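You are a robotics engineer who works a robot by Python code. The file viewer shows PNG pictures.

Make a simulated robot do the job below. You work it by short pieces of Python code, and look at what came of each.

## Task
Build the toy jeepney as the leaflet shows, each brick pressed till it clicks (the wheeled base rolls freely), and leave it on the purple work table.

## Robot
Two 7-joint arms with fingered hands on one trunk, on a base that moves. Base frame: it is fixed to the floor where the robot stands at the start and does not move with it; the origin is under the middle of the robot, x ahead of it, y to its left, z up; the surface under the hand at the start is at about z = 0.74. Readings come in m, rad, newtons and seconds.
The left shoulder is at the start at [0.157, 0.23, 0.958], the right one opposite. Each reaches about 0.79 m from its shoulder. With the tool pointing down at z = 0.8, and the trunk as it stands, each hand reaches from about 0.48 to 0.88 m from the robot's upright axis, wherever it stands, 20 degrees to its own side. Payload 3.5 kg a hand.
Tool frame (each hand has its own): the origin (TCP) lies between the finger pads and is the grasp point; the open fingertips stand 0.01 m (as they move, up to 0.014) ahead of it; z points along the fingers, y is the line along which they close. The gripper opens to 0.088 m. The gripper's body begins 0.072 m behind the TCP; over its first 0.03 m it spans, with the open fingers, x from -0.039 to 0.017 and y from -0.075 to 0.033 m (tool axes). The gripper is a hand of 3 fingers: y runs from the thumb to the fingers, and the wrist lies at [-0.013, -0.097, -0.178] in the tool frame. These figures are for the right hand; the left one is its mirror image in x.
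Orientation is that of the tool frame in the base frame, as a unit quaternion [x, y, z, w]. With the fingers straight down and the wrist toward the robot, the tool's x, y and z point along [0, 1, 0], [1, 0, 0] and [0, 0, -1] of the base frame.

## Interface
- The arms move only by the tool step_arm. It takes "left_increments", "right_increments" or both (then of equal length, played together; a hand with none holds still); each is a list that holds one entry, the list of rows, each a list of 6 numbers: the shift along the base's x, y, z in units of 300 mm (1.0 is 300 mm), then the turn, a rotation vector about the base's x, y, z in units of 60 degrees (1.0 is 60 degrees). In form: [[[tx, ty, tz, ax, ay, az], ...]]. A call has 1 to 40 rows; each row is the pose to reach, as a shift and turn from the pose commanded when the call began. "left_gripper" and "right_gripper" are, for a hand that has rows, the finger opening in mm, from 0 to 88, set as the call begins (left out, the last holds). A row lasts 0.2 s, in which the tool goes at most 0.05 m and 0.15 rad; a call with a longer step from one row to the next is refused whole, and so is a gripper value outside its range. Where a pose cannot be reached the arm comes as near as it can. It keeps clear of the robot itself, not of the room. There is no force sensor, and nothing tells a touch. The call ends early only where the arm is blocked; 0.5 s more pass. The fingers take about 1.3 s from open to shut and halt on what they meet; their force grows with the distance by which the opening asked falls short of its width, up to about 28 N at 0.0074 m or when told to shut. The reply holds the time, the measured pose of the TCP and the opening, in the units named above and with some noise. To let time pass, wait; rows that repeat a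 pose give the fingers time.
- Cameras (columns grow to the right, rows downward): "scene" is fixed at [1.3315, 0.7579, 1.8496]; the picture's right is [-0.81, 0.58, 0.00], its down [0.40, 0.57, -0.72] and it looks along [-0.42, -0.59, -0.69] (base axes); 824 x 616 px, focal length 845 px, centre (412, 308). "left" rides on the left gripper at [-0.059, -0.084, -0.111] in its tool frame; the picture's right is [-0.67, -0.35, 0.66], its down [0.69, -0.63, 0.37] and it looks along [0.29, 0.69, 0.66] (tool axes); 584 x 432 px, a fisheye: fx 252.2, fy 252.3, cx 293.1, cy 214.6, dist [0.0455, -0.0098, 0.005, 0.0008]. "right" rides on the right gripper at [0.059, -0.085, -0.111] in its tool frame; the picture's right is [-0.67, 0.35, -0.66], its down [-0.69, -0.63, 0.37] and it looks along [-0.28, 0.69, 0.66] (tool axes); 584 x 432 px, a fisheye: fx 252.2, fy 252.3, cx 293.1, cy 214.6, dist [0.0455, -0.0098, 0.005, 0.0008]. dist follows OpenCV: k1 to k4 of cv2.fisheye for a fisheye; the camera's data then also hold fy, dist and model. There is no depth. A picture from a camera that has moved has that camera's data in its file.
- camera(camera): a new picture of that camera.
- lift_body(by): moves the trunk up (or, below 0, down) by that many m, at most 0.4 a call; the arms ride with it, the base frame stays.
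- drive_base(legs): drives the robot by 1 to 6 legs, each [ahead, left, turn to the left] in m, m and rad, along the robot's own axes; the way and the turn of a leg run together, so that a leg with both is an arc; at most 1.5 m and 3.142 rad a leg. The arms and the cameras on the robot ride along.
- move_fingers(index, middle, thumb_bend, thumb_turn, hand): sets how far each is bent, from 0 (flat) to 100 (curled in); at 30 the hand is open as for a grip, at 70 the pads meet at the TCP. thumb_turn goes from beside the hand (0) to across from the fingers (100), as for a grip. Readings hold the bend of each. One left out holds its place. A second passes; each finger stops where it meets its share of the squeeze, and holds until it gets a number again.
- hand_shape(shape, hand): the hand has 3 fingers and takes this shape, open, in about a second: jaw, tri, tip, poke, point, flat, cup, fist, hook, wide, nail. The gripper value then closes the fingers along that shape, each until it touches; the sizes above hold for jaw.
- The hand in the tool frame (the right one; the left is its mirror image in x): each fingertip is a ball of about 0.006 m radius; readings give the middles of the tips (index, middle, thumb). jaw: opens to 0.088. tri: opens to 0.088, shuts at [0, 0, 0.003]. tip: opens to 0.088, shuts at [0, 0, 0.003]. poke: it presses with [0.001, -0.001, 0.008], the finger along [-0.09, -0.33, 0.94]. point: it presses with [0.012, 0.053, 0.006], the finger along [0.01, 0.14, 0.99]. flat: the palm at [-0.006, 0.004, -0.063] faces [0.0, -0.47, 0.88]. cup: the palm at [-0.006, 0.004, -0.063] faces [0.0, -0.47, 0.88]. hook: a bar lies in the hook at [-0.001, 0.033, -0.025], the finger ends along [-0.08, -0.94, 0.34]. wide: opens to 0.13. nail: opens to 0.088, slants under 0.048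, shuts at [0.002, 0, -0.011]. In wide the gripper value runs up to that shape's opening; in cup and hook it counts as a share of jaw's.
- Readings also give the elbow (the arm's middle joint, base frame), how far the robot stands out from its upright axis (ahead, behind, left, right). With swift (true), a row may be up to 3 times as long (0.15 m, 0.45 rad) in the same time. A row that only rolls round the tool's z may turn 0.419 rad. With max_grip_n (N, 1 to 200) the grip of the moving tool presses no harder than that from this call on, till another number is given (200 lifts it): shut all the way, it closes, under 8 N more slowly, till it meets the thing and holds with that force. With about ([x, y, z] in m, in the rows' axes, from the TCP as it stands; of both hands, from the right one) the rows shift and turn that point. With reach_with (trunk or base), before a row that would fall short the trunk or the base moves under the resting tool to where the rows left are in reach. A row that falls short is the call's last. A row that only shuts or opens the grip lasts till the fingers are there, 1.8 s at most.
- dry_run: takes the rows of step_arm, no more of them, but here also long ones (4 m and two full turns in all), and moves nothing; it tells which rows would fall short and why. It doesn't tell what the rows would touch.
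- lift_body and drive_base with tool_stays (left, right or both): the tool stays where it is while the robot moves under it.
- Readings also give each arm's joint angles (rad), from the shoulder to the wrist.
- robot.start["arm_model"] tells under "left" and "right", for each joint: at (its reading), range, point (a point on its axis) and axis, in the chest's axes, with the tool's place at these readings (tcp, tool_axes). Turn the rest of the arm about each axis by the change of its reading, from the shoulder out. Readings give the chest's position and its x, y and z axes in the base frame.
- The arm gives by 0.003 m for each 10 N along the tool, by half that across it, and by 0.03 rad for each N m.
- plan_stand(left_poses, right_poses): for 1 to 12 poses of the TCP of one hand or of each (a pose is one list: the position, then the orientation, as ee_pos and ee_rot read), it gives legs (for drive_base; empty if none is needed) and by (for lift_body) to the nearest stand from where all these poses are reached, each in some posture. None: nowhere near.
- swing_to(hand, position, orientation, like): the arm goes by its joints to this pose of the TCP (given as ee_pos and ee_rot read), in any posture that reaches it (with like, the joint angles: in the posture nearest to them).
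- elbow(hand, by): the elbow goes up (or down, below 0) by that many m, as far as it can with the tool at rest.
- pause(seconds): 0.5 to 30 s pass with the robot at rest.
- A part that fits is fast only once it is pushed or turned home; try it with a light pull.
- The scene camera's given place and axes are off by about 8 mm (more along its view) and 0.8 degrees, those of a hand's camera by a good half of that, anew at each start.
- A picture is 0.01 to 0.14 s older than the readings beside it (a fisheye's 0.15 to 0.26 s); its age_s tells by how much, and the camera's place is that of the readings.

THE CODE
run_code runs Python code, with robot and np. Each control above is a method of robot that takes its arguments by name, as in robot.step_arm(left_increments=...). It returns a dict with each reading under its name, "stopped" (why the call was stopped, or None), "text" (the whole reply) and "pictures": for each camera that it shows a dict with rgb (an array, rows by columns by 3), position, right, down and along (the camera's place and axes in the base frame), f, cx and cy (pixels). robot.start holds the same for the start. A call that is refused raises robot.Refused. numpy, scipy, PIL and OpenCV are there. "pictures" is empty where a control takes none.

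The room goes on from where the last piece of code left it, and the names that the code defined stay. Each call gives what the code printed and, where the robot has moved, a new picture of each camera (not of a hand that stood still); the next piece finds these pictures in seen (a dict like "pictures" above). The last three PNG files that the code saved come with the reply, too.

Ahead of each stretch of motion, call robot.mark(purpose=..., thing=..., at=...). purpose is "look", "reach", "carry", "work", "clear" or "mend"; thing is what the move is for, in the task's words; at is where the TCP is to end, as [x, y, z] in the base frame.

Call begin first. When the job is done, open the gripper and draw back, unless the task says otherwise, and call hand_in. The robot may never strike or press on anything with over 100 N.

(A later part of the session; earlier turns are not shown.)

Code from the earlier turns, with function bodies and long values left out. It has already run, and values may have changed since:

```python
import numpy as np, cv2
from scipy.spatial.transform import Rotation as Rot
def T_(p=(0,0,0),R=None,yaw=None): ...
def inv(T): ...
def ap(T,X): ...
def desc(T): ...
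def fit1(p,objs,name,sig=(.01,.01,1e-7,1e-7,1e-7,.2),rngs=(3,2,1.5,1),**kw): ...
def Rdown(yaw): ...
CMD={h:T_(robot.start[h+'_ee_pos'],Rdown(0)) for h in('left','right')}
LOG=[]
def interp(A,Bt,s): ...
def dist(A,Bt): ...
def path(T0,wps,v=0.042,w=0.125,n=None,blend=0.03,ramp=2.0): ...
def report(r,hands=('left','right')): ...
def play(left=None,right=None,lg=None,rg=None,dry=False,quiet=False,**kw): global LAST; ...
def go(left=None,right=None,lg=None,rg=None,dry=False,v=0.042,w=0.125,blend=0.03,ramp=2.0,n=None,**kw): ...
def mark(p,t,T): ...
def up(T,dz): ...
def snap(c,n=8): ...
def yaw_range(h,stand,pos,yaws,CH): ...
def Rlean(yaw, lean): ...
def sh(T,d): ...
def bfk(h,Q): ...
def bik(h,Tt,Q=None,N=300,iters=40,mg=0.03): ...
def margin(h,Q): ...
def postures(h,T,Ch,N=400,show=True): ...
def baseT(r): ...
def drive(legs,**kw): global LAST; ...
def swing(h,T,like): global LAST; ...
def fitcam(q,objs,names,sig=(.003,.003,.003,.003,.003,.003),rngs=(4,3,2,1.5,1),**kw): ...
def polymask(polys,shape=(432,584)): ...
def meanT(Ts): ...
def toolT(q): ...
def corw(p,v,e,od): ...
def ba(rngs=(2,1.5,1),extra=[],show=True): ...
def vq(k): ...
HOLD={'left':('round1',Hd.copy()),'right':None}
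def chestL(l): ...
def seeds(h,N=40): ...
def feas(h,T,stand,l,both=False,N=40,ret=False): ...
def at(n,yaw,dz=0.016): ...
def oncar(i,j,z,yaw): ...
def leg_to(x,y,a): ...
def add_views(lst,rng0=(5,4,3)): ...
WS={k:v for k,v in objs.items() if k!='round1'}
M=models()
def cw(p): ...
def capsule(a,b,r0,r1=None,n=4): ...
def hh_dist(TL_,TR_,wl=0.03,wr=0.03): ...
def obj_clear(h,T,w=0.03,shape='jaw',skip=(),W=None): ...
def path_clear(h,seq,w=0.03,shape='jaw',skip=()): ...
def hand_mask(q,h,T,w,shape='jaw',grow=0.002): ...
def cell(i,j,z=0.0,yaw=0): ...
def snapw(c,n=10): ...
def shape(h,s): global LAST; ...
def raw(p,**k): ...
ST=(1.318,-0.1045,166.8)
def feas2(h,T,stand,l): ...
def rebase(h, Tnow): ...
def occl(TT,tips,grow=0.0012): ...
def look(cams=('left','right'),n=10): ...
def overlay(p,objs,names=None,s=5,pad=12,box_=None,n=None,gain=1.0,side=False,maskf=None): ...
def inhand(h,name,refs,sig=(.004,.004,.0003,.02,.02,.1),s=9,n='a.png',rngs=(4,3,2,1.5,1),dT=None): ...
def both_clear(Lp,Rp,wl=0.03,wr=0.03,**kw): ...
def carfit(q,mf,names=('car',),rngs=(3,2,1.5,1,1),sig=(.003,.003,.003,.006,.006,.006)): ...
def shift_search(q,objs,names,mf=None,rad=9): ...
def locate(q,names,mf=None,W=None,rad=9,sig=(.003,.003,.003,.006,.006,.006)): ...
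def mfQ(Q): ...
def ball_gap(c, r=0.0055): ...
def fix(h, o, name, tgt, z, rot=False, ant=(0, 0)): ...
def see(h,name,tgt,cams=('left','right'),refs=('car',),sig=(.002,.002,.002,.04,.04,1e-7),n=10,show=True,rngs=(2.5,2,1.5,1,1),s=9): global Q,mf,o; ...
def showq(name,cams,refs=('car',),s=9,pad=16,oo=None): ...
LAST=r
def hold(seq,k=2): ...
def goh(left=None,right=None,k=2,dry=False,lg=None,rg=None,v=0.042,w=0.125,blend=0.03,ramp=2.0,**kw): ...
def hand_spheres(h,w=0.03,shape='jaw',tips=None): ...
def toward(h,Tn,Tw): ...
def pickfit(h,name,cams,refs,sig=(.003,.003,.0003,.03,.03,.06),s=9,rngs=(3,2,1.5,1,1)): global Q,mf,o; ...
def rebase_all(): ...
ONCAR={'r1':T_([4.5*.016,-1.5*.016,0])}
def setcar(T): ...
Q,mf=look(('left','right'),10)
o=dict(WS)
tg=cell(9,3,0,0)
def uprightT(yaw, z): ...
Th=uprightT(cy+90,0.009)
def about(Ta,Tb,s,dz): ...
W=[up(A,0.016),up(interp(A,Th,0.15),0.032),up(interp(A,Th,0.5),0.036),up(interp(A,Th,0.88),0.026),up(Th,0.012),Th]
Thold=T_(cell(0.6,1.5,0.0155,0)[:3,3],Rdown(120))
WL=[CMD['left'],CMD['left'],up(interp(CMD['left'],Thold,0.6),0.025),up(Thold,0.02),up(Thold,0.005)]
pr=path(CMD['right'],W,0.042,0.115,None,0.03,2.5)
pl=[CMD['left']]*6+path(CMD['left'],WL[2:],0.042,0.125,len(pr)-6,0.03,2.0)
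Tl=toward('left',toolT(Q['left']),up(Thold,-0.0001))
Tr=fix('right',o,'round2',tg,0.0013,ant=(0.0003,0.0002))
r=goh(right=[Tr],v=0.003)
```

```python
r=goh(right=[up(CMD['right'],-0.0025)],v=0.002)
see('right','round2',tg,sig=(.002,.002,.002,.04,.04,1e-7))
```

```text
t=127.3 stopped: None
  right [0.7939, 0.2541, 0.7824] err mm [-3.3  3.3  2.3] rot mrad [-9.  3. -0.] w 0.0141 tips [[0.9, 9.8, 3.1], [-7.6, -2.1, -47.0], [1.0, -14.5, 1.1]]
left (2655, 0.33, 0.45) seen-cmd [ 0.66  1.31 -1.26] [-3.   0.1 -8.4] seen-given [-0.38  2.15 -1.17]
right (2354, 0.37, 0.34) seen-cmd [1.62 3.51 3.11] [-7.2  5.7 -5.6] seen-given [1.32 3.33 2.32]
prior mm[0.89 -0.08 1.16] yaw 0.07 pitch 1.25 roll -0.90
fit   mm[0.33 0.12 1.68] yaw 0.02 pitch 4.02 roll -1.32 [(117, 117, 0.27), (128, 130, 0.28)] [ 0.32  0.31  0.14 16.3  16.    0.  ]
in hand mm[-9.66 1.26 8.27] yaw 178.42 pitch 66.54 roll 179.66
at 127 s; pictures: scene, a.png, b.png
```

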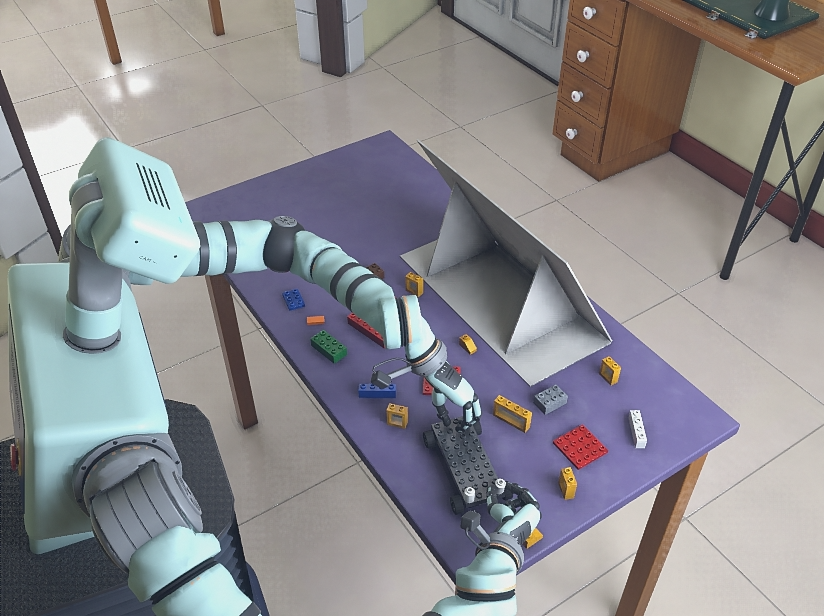

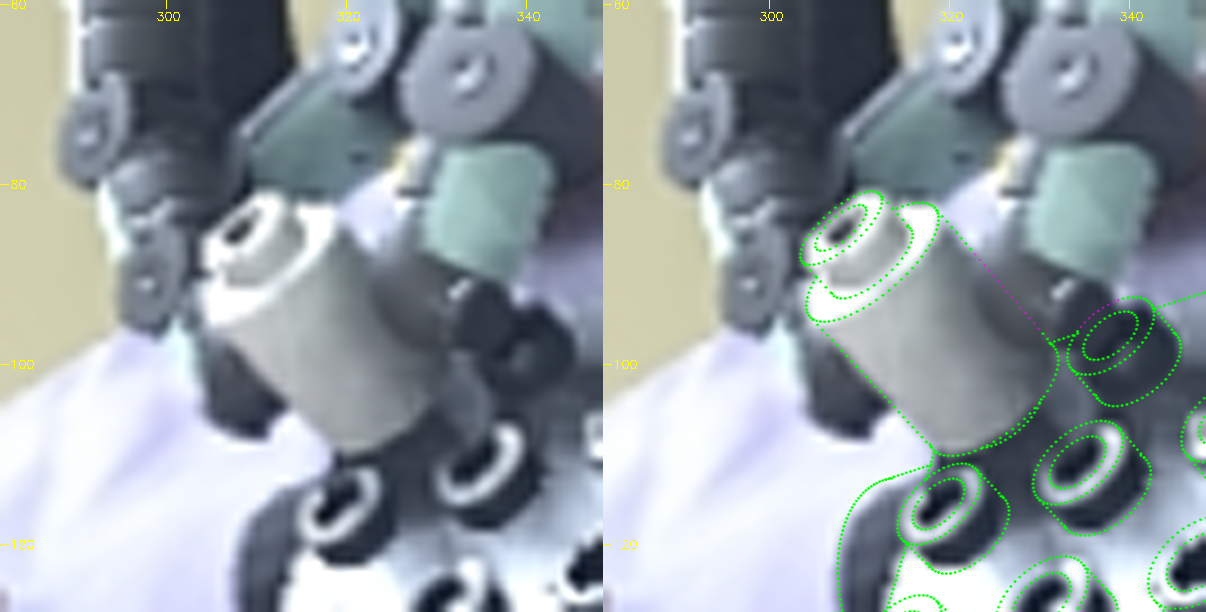

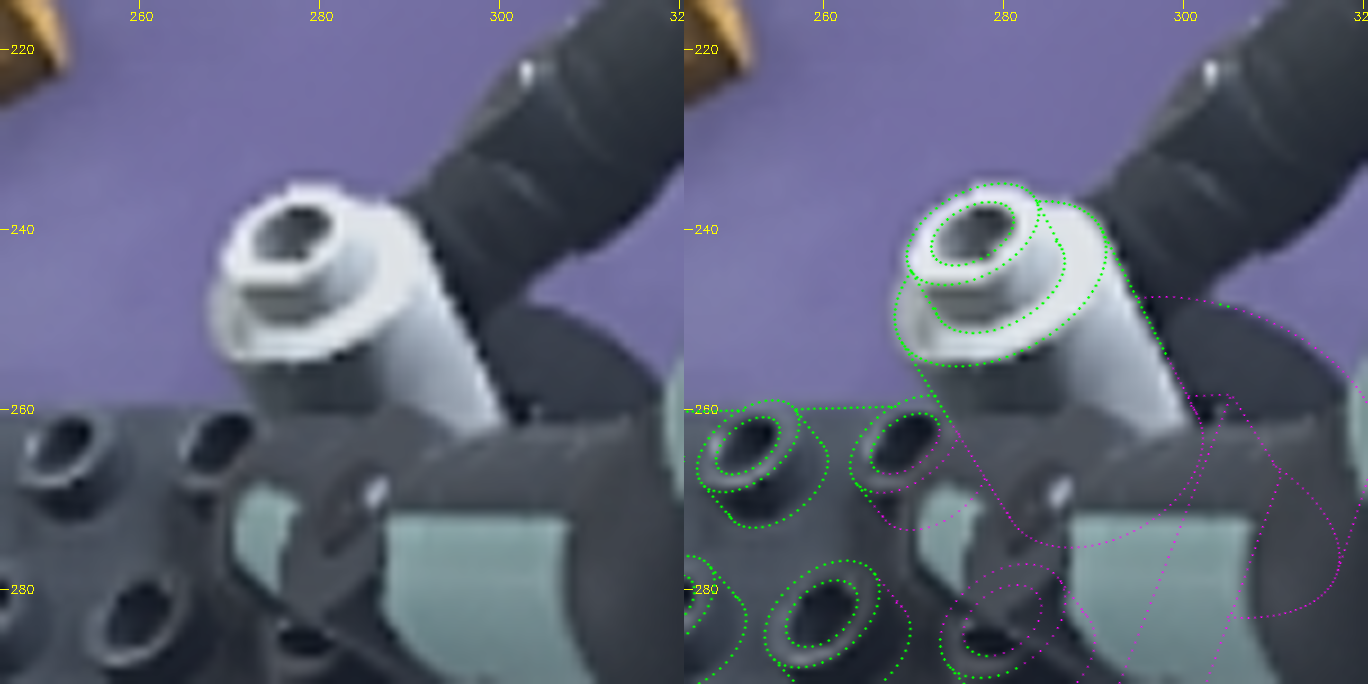

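```python
Hr=T_([-0.0008,0,0.016],np.diag([1,-1,-1.]))
WS['round2']=('round',o['round2'][1])
A=sh(up(CMD['right'],0.0022),WS['car'][1][:3,:3]@[-0.0008,0,0])
for yaw in (161.65,175,190):
    Tg=T_(tg[:3,3]+[0,0,0.0175],Rdown(yaw)); Tg=Tg@T_([0.0008,0,0])
    W=[A@T_([0,0,-0.006])]; W=[up(A@T_([0,0,-0.012]),0.012),up(interp(A,Tg,0.5),0.04),up(Tg,0.032)]
    print(yaw,[(round(d*1000),n) for d,n in obj_clear('right',Tg,0.03,'jaw',('round2',))[:3]],round(1000*hh_dist(CMD['left'],Tg)),feas2('right',Tg,ST,0.07),path_clear('right',W,0.034,'tip',('round2',)))
    go(right=W,dry=True)
```

```text
161.65 [(5, 'car'), (9, 'r1'), (56, 'slope1')] 50  +  0.35 [ 2.2  1.1 -2.2  1.9 -2.5  0.9 -1.6] z1.15 -  0.59 [ 0.9  0.9 -0.5  1.9  1.2 -1.9  1.5] z0.87 [('car', 0), ('r1', 7), ('slope1', 17), ('winC', 83)]
every row is in reach
175 [(5, 'car'), (9, 'r1'), (61, 'slope1')] 68  +  0.44 [ 2.0  1.2 -2.1  1.9 -2.4  0.8 -1.9] z1.13 -  0.61 [ 0.9  0.9 -0.4  1.9  1.2 -1.7  1.1] z0.86 [('car', 0), ('r1', 7), ('slope1', 17), ('winC', 84)]
every row is in reach
190 [(5, 'car'), (11, 'r1'), (66, 'slope1')] 65  +  0.57 [ 1.9  1.3 -1.9  1.9 -2.2  0.6 -2.4] z1.10 -  0.66 [ 0.8  0.9 -0.3  1.9  1.4 -1.6  0.8] z0.87 [('car', 0), ('r1', 7), ('slope1', 17), ('winC', 86)]
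every row is in reach
at 127 s; pictures: scene
```

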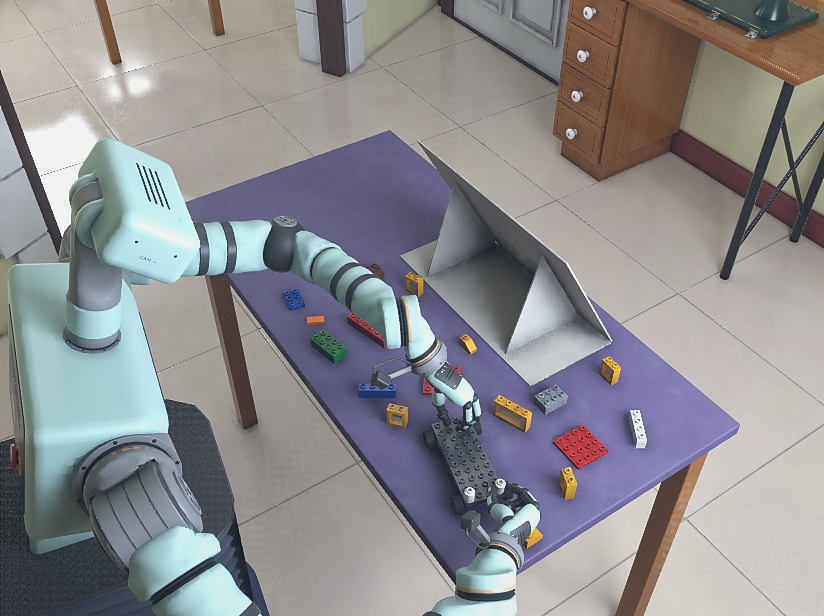

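```python
Tg=T_(tg[:3,3]+[0,0,0.0175],Rdown(185))@T_([0.0008,0,0])
mark('clear','white round brick',up(Tg,0.03))
play(right=[A,A],quiet=True)
W=[up(A@T_([0,0,-0.012]),0.012),up(interp(A,Tg,0.5),0.04),up(Tg,0.030)]
r=play(right=[A]*3+path(A,W,0.042,0.125,None,0.02,2.0),rg=32); print(r['right_joint angles'])
Q,mf=look(('left','right'),10)
for c in Q: 
    Q[c]=locate(Q[c],('car',),mf); print(c,Q[c]['fit'],((toolT(Q[c])[:3,3]-CMD[c][:3,3])*1000).round(2))
mf=mfQ(Q); o=dict(WS); b,st=fit1([Q[c] for c in Q],o,'round2',sig=(.002,.002,.002,.08,.08,1e-7),rngs=(2.5,2,1.5,1,1),maskf=mf)
print(st,desc(inv(tg)@o['round2'][1])); showq('round2',('left','right'),('car',),s=9)
```

```text
t=132.5 stopped: None
  right [0.7938, 0.2512, 0.8182] err mm [-2.9  2.2  1. ] rot mrad [-9.  2. -4.] w 0.0326 tips [[-0.7, 22.0, 3.4], [-6.5, -3.7, -40.6], [-0.3, -22.2, 1.7]]
[1.335, 1.325, -1.056, 1.937, -2.36, 1.141, -2.69]
left (2808, 0.33, 0.44) [ 1.    2.6  -1.17]
right (2807, 0.26, 0.43) [1.72 2.03 1.31]
[(126, 129, 0.27), (126, 137, 0.32)] mm[0.01 0.22 2.11] yaw 0.01 pitch 4.52 roll -0.54
at 132 s; pictures: scene, right, a.png, b.png
```

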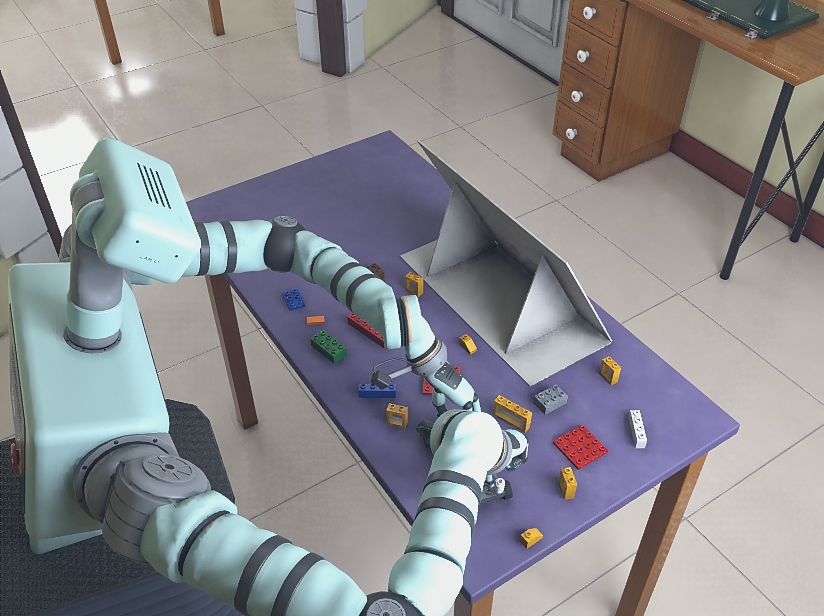

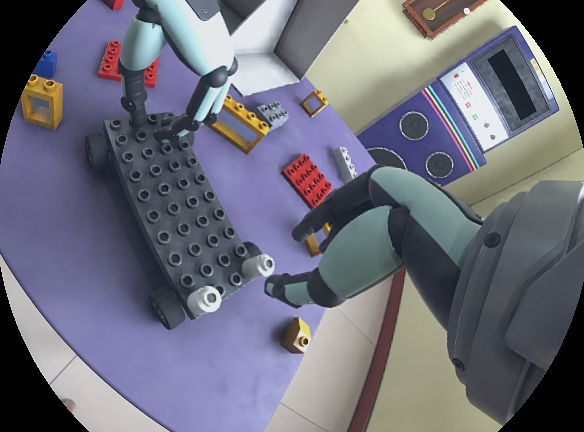

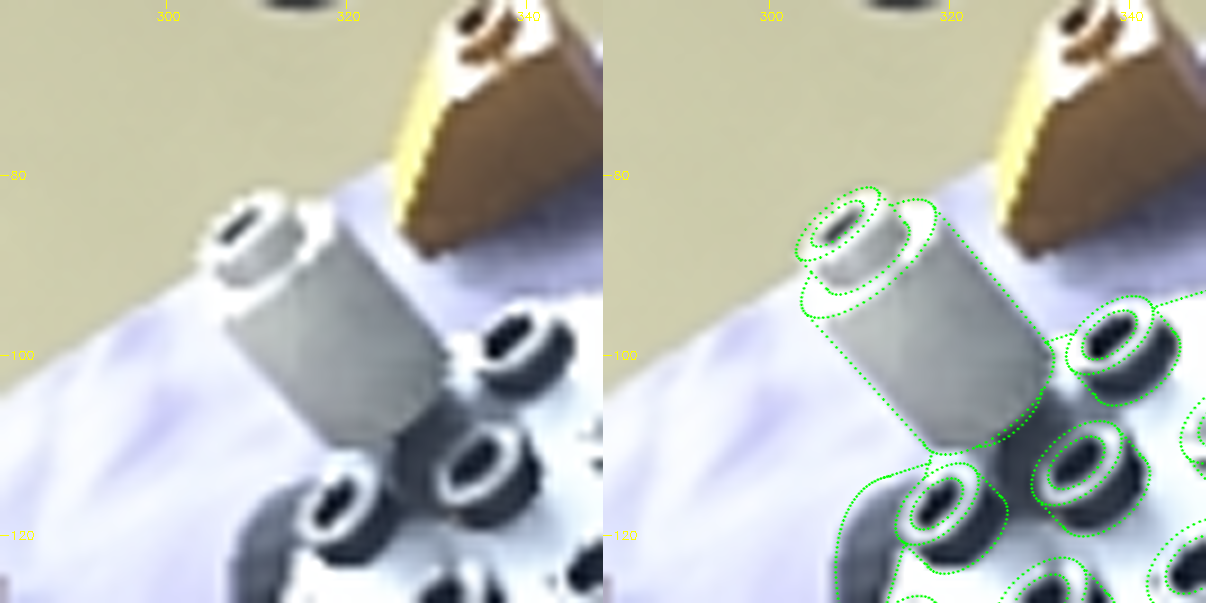

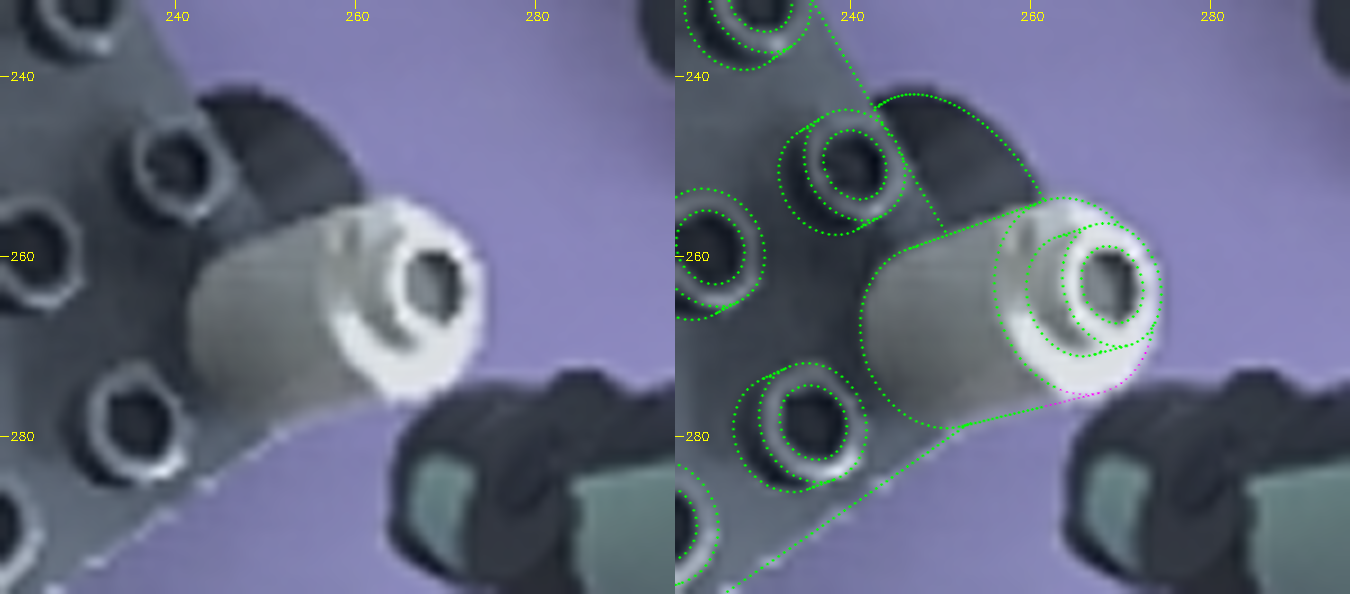

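```python
WS['round2']=('round',o['round2'][1])
Tg=T_(ap(tg,[[0.0007,0.0001,0.0180]])[0],Rdown(185))@T_([0.0008,0,0])
Tc=toward('right',toolT(Q['right']),Tg)
mark('reach','white round brick',Tg)
shape('right','tri')
r=play(right=hold(path(CMD['right'],[Tc],0.008,0.125,None,0.01,2.0),1),rg=30,quiet=True)
r=play(right=[Tc]*4,rg=6,max_grip_n=12)
HOLD['right']=('round2',inv(Tg)@WS['round2'][1])
see('right','round2',tg,sig=(.002,.002,.002,.06,.06,1e-7))
```

```text
t=137.5 stopped: None
  right [0.7916, 0.2508, 0.7866] err mm [-3.5  3.1  0.3] rot mrad [-12.   1.  -2.] w 0.0089 tips [[7.9, 10.4, 4.8], [-7.2, 6.6, 1.7], [0.3, -11.7, 2.3]]
left (2807, 0.33, 0.43) seen-cmd [ 1.16  3.04 -1.28] [ -5.4   1.6 -19.9] seen-given [ 0.29  3.79 -1.06]
right (3138, 0.33, 0.46) seen-cmd [ 4.52  2.8  -0.46] [-10.2  -0.  -23.1] seen-given [ 5.01  2.08 -0.87]
prior mm[1.87 -2.13 0.35] yaw -0.34 pitch 3.61 roll -0.30
fit   mm[1.35 -1.91 1.20] yaw -0.32 pitch 5.17 roll 1.51 [(85, 94, 0.48), (64, 78, 0.65)] [ 0.39  0.58  0.34 28.27 20.69  0.  ]
in hand mm[0.17 0.79 15.03] yaw -156.66 pitch -6.07 roll -178.74
at 138 s; pictures: scene, right, a.png, b.png
```

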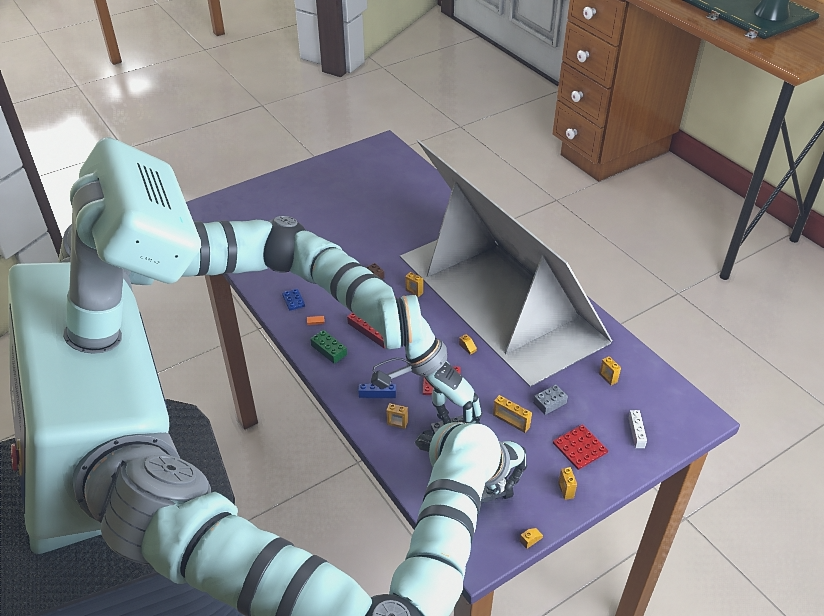

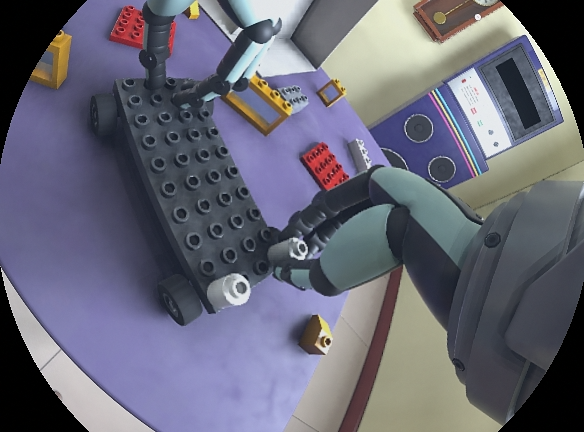

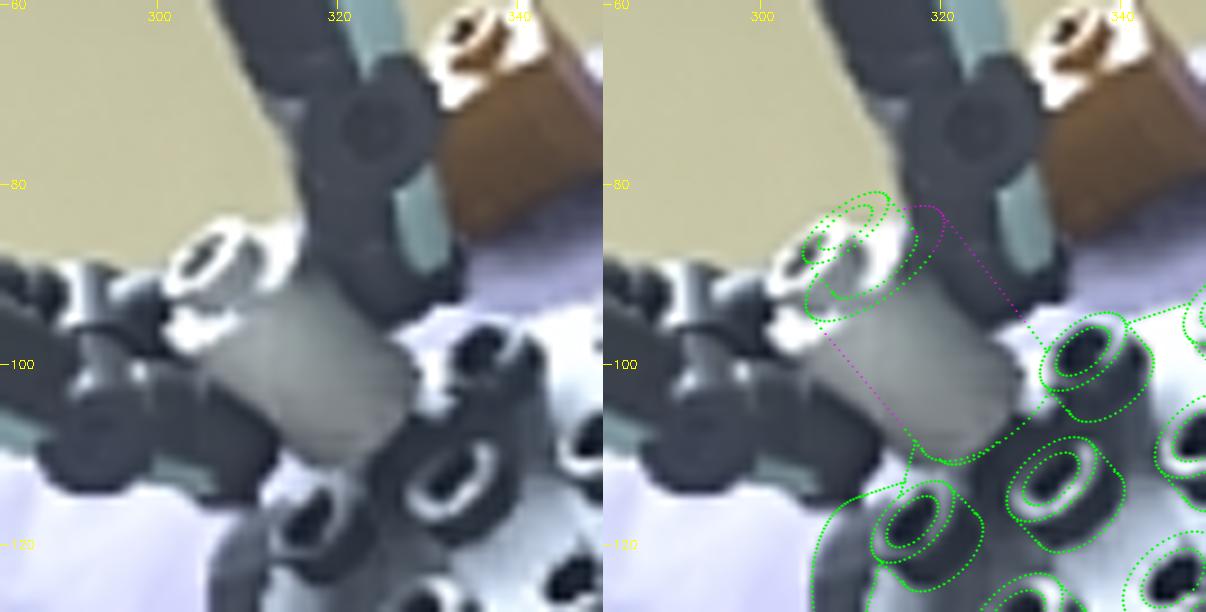

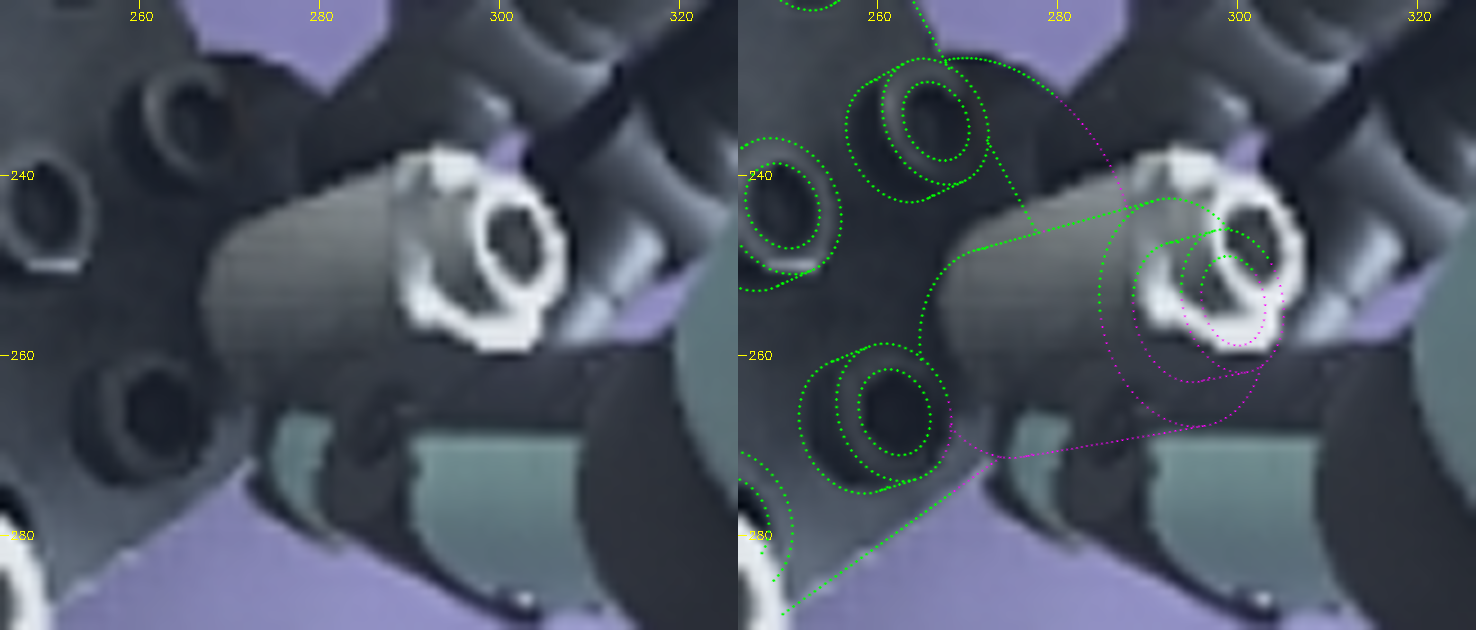

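```python
o=dict(WS); o['round2']=('round',tg@T_([0,0,0.003],Rot.from_euler('xy',[-5,5],degrees=True).as_matrix()))
b,st=fit1([Q[c] for c in Q],o,'round2',sig=(.002,.002,.002,.1,.1,1e-7),rngs=(3,2.5,2,1.5,1,1),maskf=mf)
HOLD['right']=('round2',inv(toolT(Q['right']))@o['round2'][1])
print(st,desc(inv(tg)@o['round2'][1]),desc(HOLD['right'][1])); showq('round2',('left','right'),('car',),s=9)
tips=np.array(LAST['right_fingertips']); print((ap(inv(o['round2'][1])@toolT(Q['right']),tips)*1000).round(1))
```

```text
[(106, 107, 0.38), (89, 89, 0.28)] mm[-0.02 0.37 1.79] yaw 0.14 pitch 2.99 roll -3.00 mm[0.53 3.42 14.43] yaw -157.14 pitch -3.89 roll 176.76
[[-10.1   3.1   9.1]
 [  5.    5.2  13.4]
 [  5.3 -14.5  11.7]]
at 138 s; pictures: a.png, b.png
```

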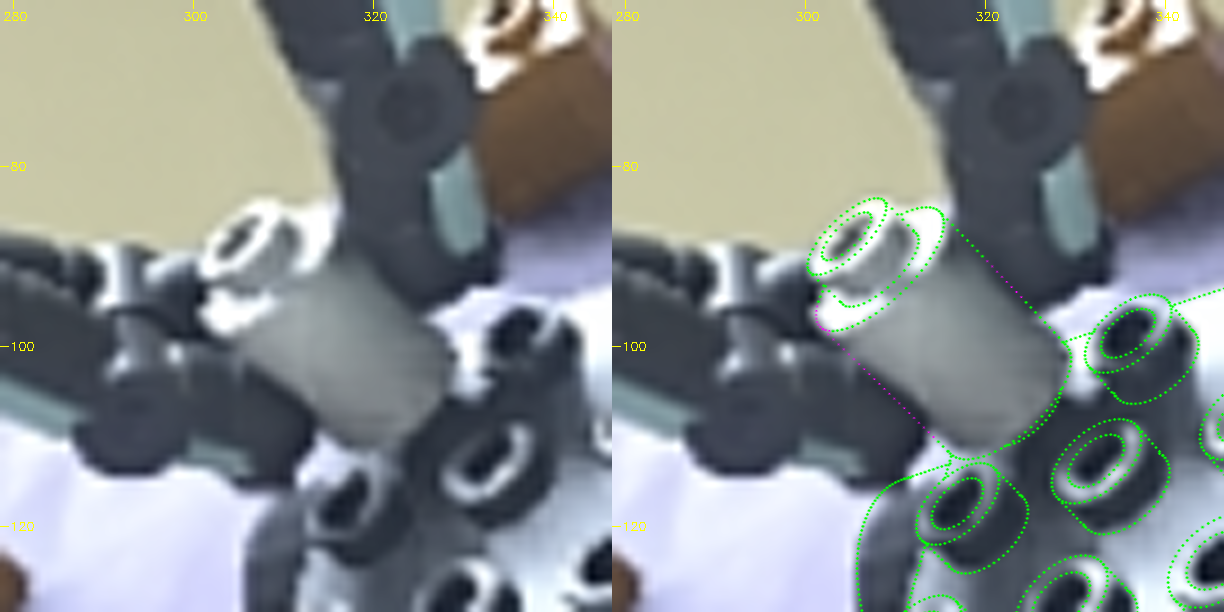

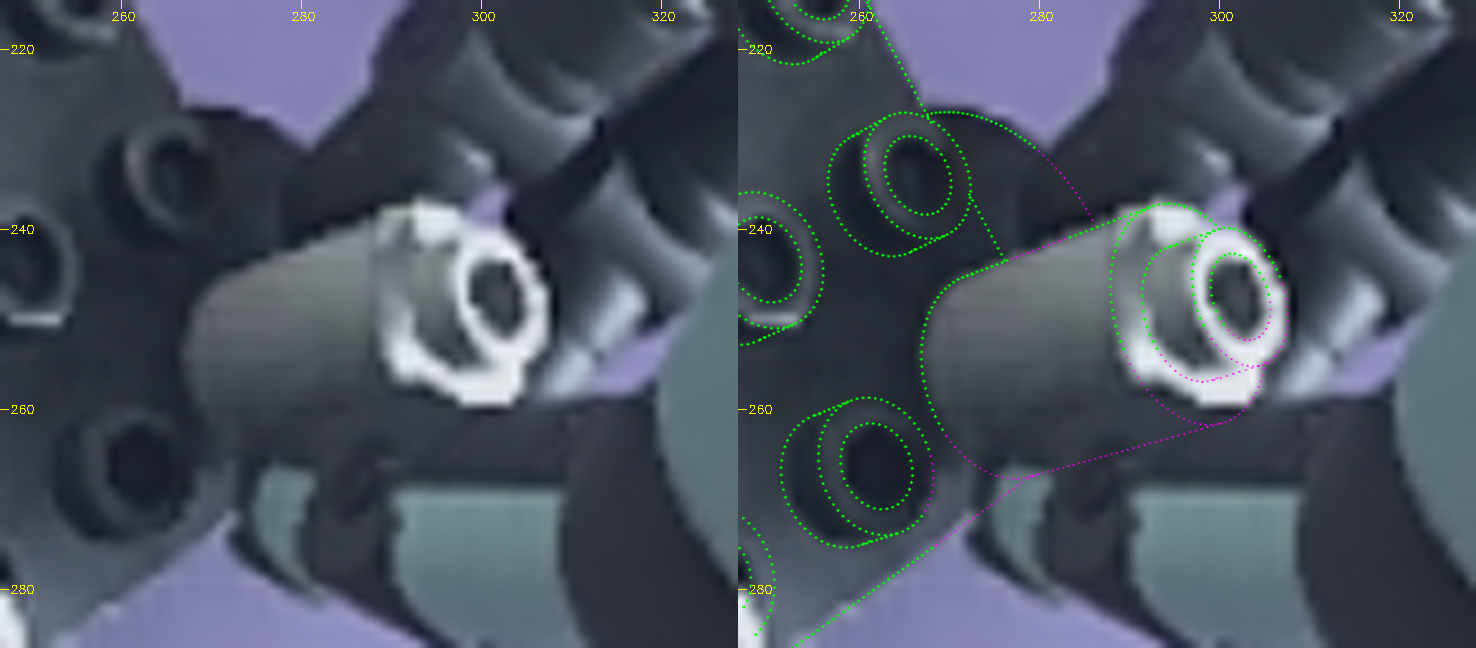

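```python
for t,c,r_ in LOG:
    if r_.get('right_shape')=='tri': print(t,r_['right_grip_width'],r_['right_bend'],(np.array(r_['right_fingertips'])*1000).round(1).tolist(),desc(c['right']))
```

```text
97.7 0.03 [56.0, 56.0, 56.0, 100.0] [[6.7, 21.1, 4.1], [-7.8, 20.7, 2.9], [0.4, -21.7, 1.8]] mm[717.86 208.15 779.02] yaw -80.00 pitch 0.00 roll 180.00
98.9 0.0301 [56.0, 56.0, 56.0, 100.0] [[6.7, 21.1, 4.1], [-7.8, 20.7, 2.9], [0.4, -21.7, 1.8]] mm[720.33 206.01 754.99] yaw -80.01 pitch 0.02 roll -179.91
100.4 0.011 [65.0, 69.0, 64.0, 100.0] [[7.8, 10.5, 2.2], [-6.9, 8.6, 1.2], [0.5, -10.5, 2.0]] mm[720.33 206.01 754.99] yaw -80.01 pitch 0.02 roll -179.91
102.9 0.0099 [65.0, 69.0, 65.0, 100.0] [[8.1, 10.9, 4.5], [-6.9, 8.6, 1.2], [0.5, -10.5, 2.0]] mm[845.63 233.40 794.21] yaw -90.00 pitch 0.00 roll 180.00
104.4 0.0098 [65.0, 69.0, 65.0, 100.0] [[8.1, 10.9, 4.5], [-6.9, 8.6, 1.2], [1.3, -11.4, 1.6]] mm[843.61 234.38 788.52] yaw -90.00 pitch 0.00 roll -180.00
105.7 0.0096 [66.0, 69.0, 65.0, 100.0] [[6.5, 11.8, 3.1], [-6.6, 8.1, 3.4], [0.5, -11.5, 1.9]] mm[843.61 234.38 784.52] yaw -90.00 pitch 0.00 roll -180.00
106.7 0.0099 [67.0, 70.0, 64.0, 100.0] [[7.3, 10.0, 3.0], [-6.4, 6.8, 2.8], [0.5, -11.5, 1.9]] mm[843.61 234.38 781.52] yaw -90.00 pitch 0.00 roll -180.00
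107.7 0.0098 [66.0, 68.0, 64.0, 100.0] [[8.6, 10.1, 3.5], [-7.2, 7.6, 2.4], [0.5, -11.9, 2.4]] mm[843.61 234.38 787.12] yaw -90.00 pitch 0.00 roll -180.00
109.1 0.0297 [56.0, 57.0, 58.0, 100.0] [[8.2, 20.7, 3.6], [-7.3, 19.6, 3.3], [0.3, -21.0, 1.6]] mm[843.61 234.38 785.72] yaw -90.00 pitch 0.00 roll -180.00
110.7 0.0304 [56.0, 57.0, 57.0, 100.0] [[8.2, 20.7, 3.6], [-7.1, 21.4, 2.8], [0.8, -21.2, 2.1]] mm[843.61 234.38 840.72] yaw -90.00 pitch 0.00 roll -180.00
135.6 0.0291 [56.0, 57.0, 55.0, 100.0] [[6.9, 20.6, 4.1], [-7.1, 19.4, 4.7], [-0.1, -20.9, 2.1]] mm[795.12 247.69 786.35] yaw -84.04 pitch 1.51 roll -179.82
137.5 0.0089 [65.0, 70.0, 65.0, 100.0] [[7.9, 10.4, 4.8], [-7.2, 6.6, 1.7], [0.3, -11.7, 2.3]] mm[795.12 247.69 786.35] yaw -84.04 pitch 1.51 roll -179.82
at 138 s; pictures: none, as the robot has not moved
```

```python
mark('work','white round brick',tg@T_([0,0,.015]))
P=o['round2'][1]; want=tg@T_([0.0002,0.0002,0.0])
Tn=toolT(Q['right']); Dw=T_(want[:3,3],Rot.from_rotvec(0.7*Rot.from_matrix(want[:3,:3]@P[:3,:3].T).as_rotvec()).as_matrix())@T_(-P[:3,3])
T0=toward('right',Tn,Dw@Tn); print(desc(T0))
r=goh(right=[T0,up(T0,-0.0046)],v=0.0035,blend=0.001)
HOLD['right']=('round2',inv(up(Dw@Tn,-0.001))@want)
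see('right','round2',tg,sig=(.002,.002,.002,.06,.06,1e-7))
```

```text
mm[795.69 247.17 784.49] yaw -84.25 pitch 4.28 roll 179.12
t=138.8 stopped: None
  right [0.7922, 0.2498, 0.7835] err mm [-3.5  2.6  3.6] rot mrad [-6.  0.  1.] w 0.0089 tips [[7.9, 10.4, 4.8], [-8.1, 5.9, 0.9], [-1.0, -10.7, 1.8]]
left (2764, 0.32, 0.42) seen-cmd [ 1.67  3.32 -1.12] [ -3.9   1.  -17.8] seen-given [ 0.52  4.23 -1.03]
right (3213, 0.38, 0.39) seen-cmd [3.71 2.28 2.54] [ -4.8   3.6 -15.8] seen-given [4.76 3.87 0.4 ]
prior mm[-0.51 0.85 -0.59] yaw 0.41 pitch -0.28 roll 0.24
fit   mm[-0.22 0.31 0.03] yaw 0.41 pitch 0.27 roll 0.98 [(88, 90, 0.37), (81, 83, 0.23)] [ 0.25  0.53  0.27 21.41 13.83  0.  ]
in hand mm[0.37 2.84 12.80] yaw -157.10 pitch -3.54 roll 178.39
at 139 s; pictures: scene, right, a.png, b.png
```

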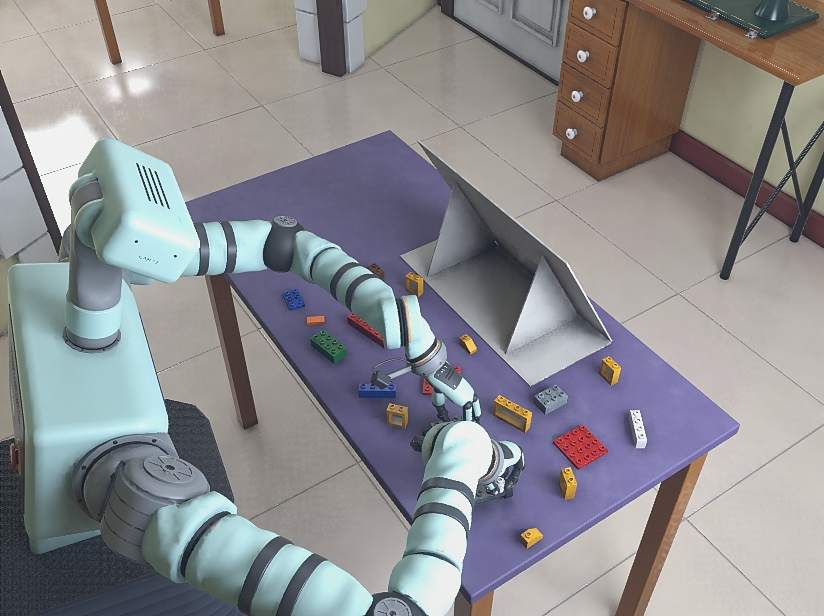

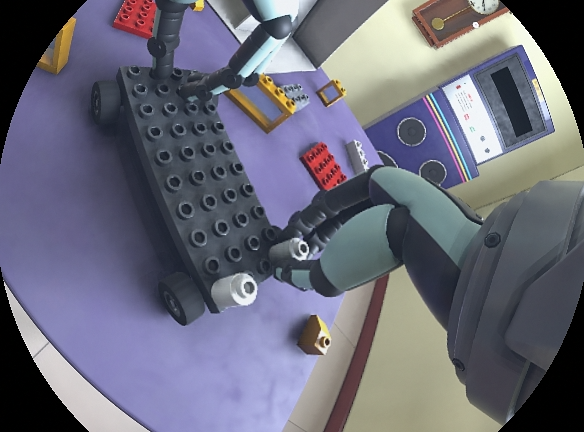

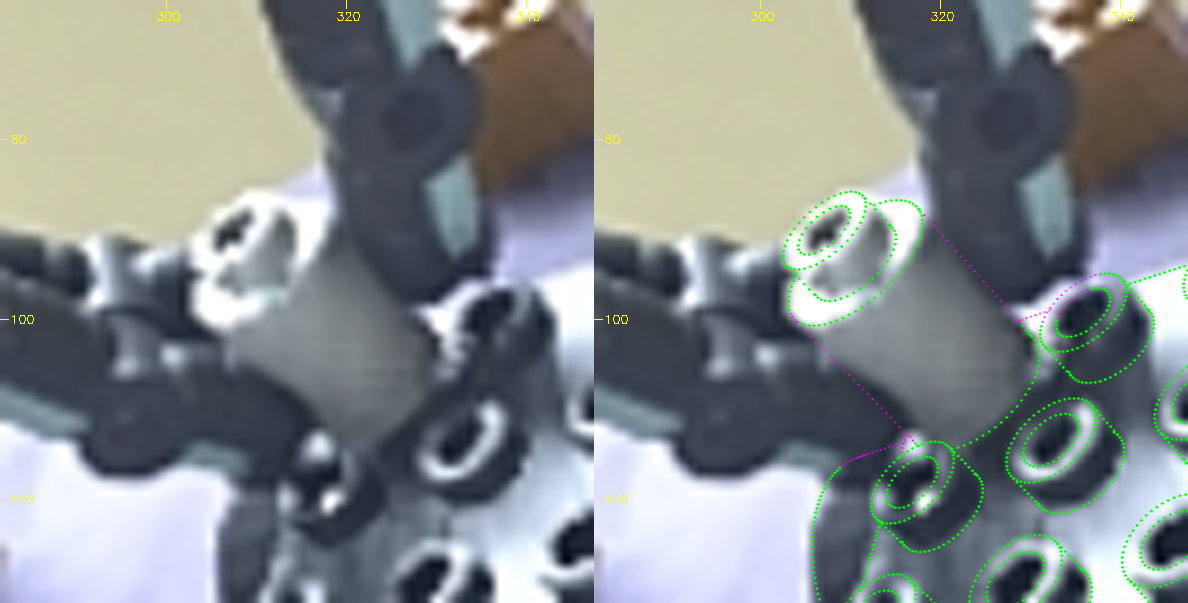

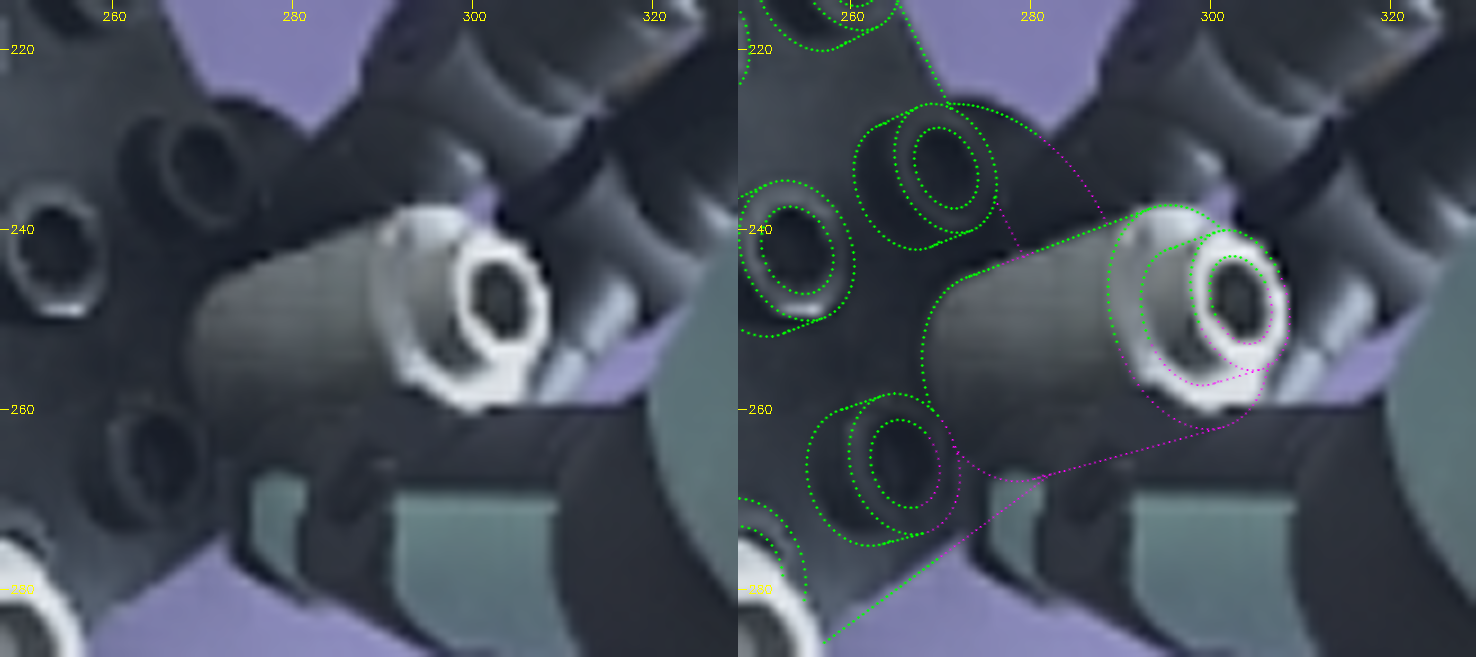

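```python
r=goh(right=[up(CMD['right'],0.0056)],v=0.004)
HOLD['right']=('round2',HOLD['right'][1])
see('right','round2',tg,sig=(.002,.002,.002,.06,.06,1e-7))
```

```text
t=140.3 stopped: None
  right [0.7934, 0.2503, 0.7858] err mm [-2.3  3.1  0.3] rot mrad [-6.  0.  1.] w 0.009 tips [[6.5, 11.1, 4.3], [-7.2, 6.7, 1.8], [0.8, -10.8, 1.6]]
left (2792, 0.33, 0.42) seen-cmd [ 1.19  3.48 -1.18] [ -8.5   2.6 -14.7] seen-given [ 0.36  4.24 -1.19]
right (3164, 0.33, 0.45) seen-cmd [ 4.05  2.7  -1.5 ] [ -6.   -4.3 -16.1] seen-given [ 4.21  2.62 -1.08]
prior mm[0.31 0.02 1.56] yaw 0.39 pitch 0.20 roll 0.53
fit   mm[0.13 0.57 0.19] yaw 0.39 pitch 0.11 roll 0.53 [(100, 100, 0.33), (86, 88, 0.23)] [ 0.23  0.37  0.27 16.76 13.22  0.  ]
in hand mm[0.41 3.40 14.18] yaw -157.10 pitch -3.45 roll 178.39
at 140 s; pictures: scene, a.png, b.png
```

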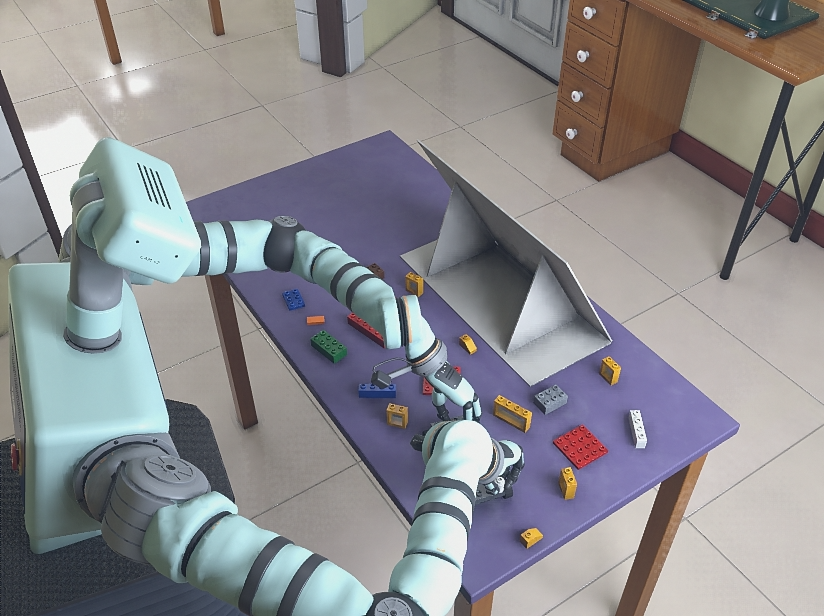

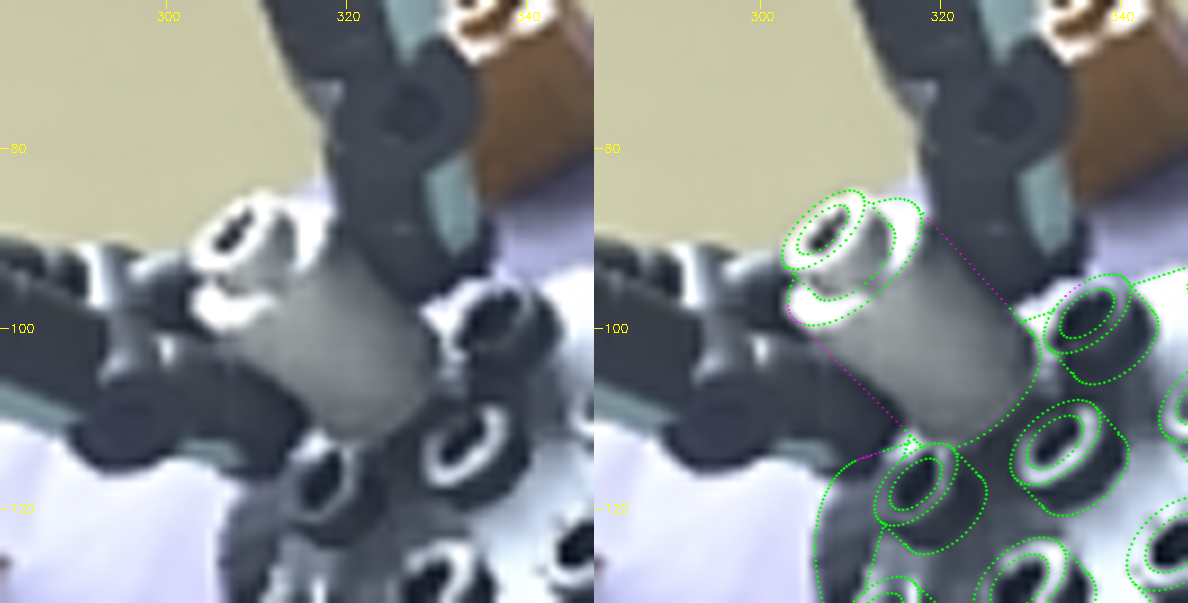

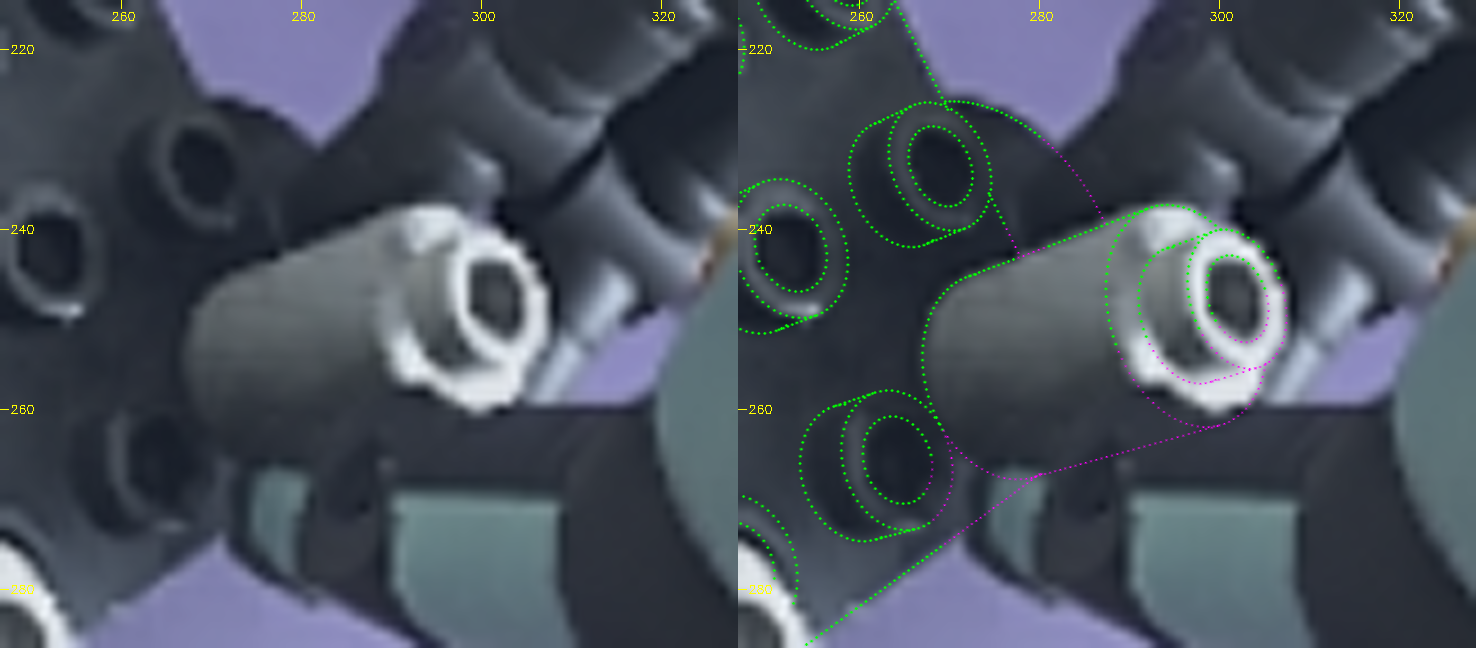

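```python
ONCAR['round2']=inv(WS['car'][1])@tg; WS['round2']=('round',tg.copy()); HOLD['right']=None
for n in('slope1','slope2'): print(n,desc(WS[n][1]))
print(M['slope']['dim'], M['slope'].keys())
P=M['slope']; 
for k in P:
    if hasattr(P[k],'shape'): print(k,P[k].shape)
print(LAST['right_joint angles'],LAST['left_joint angles'])
```

```text
slope1 mm[796.04 329.83 738.52] yaw 179.78 pitch 0.00 roll 0.00
slope2 mm[624.31 -33.46 738.52] yaw 90.63 pitch 0.00 roll 0.00
(0.0316, 0.015600000000000001, 0.0192) dict_keys(['pr', 'dim'])
[1.306, 1.276, -1.11, 1.943, -2.52, 1.138, -2.637] [1.517, 0.464, -1.1, 1.504, 1.311, -1.281, 0.892]
at 140 s; pictures: none, as the robot has not moved
```

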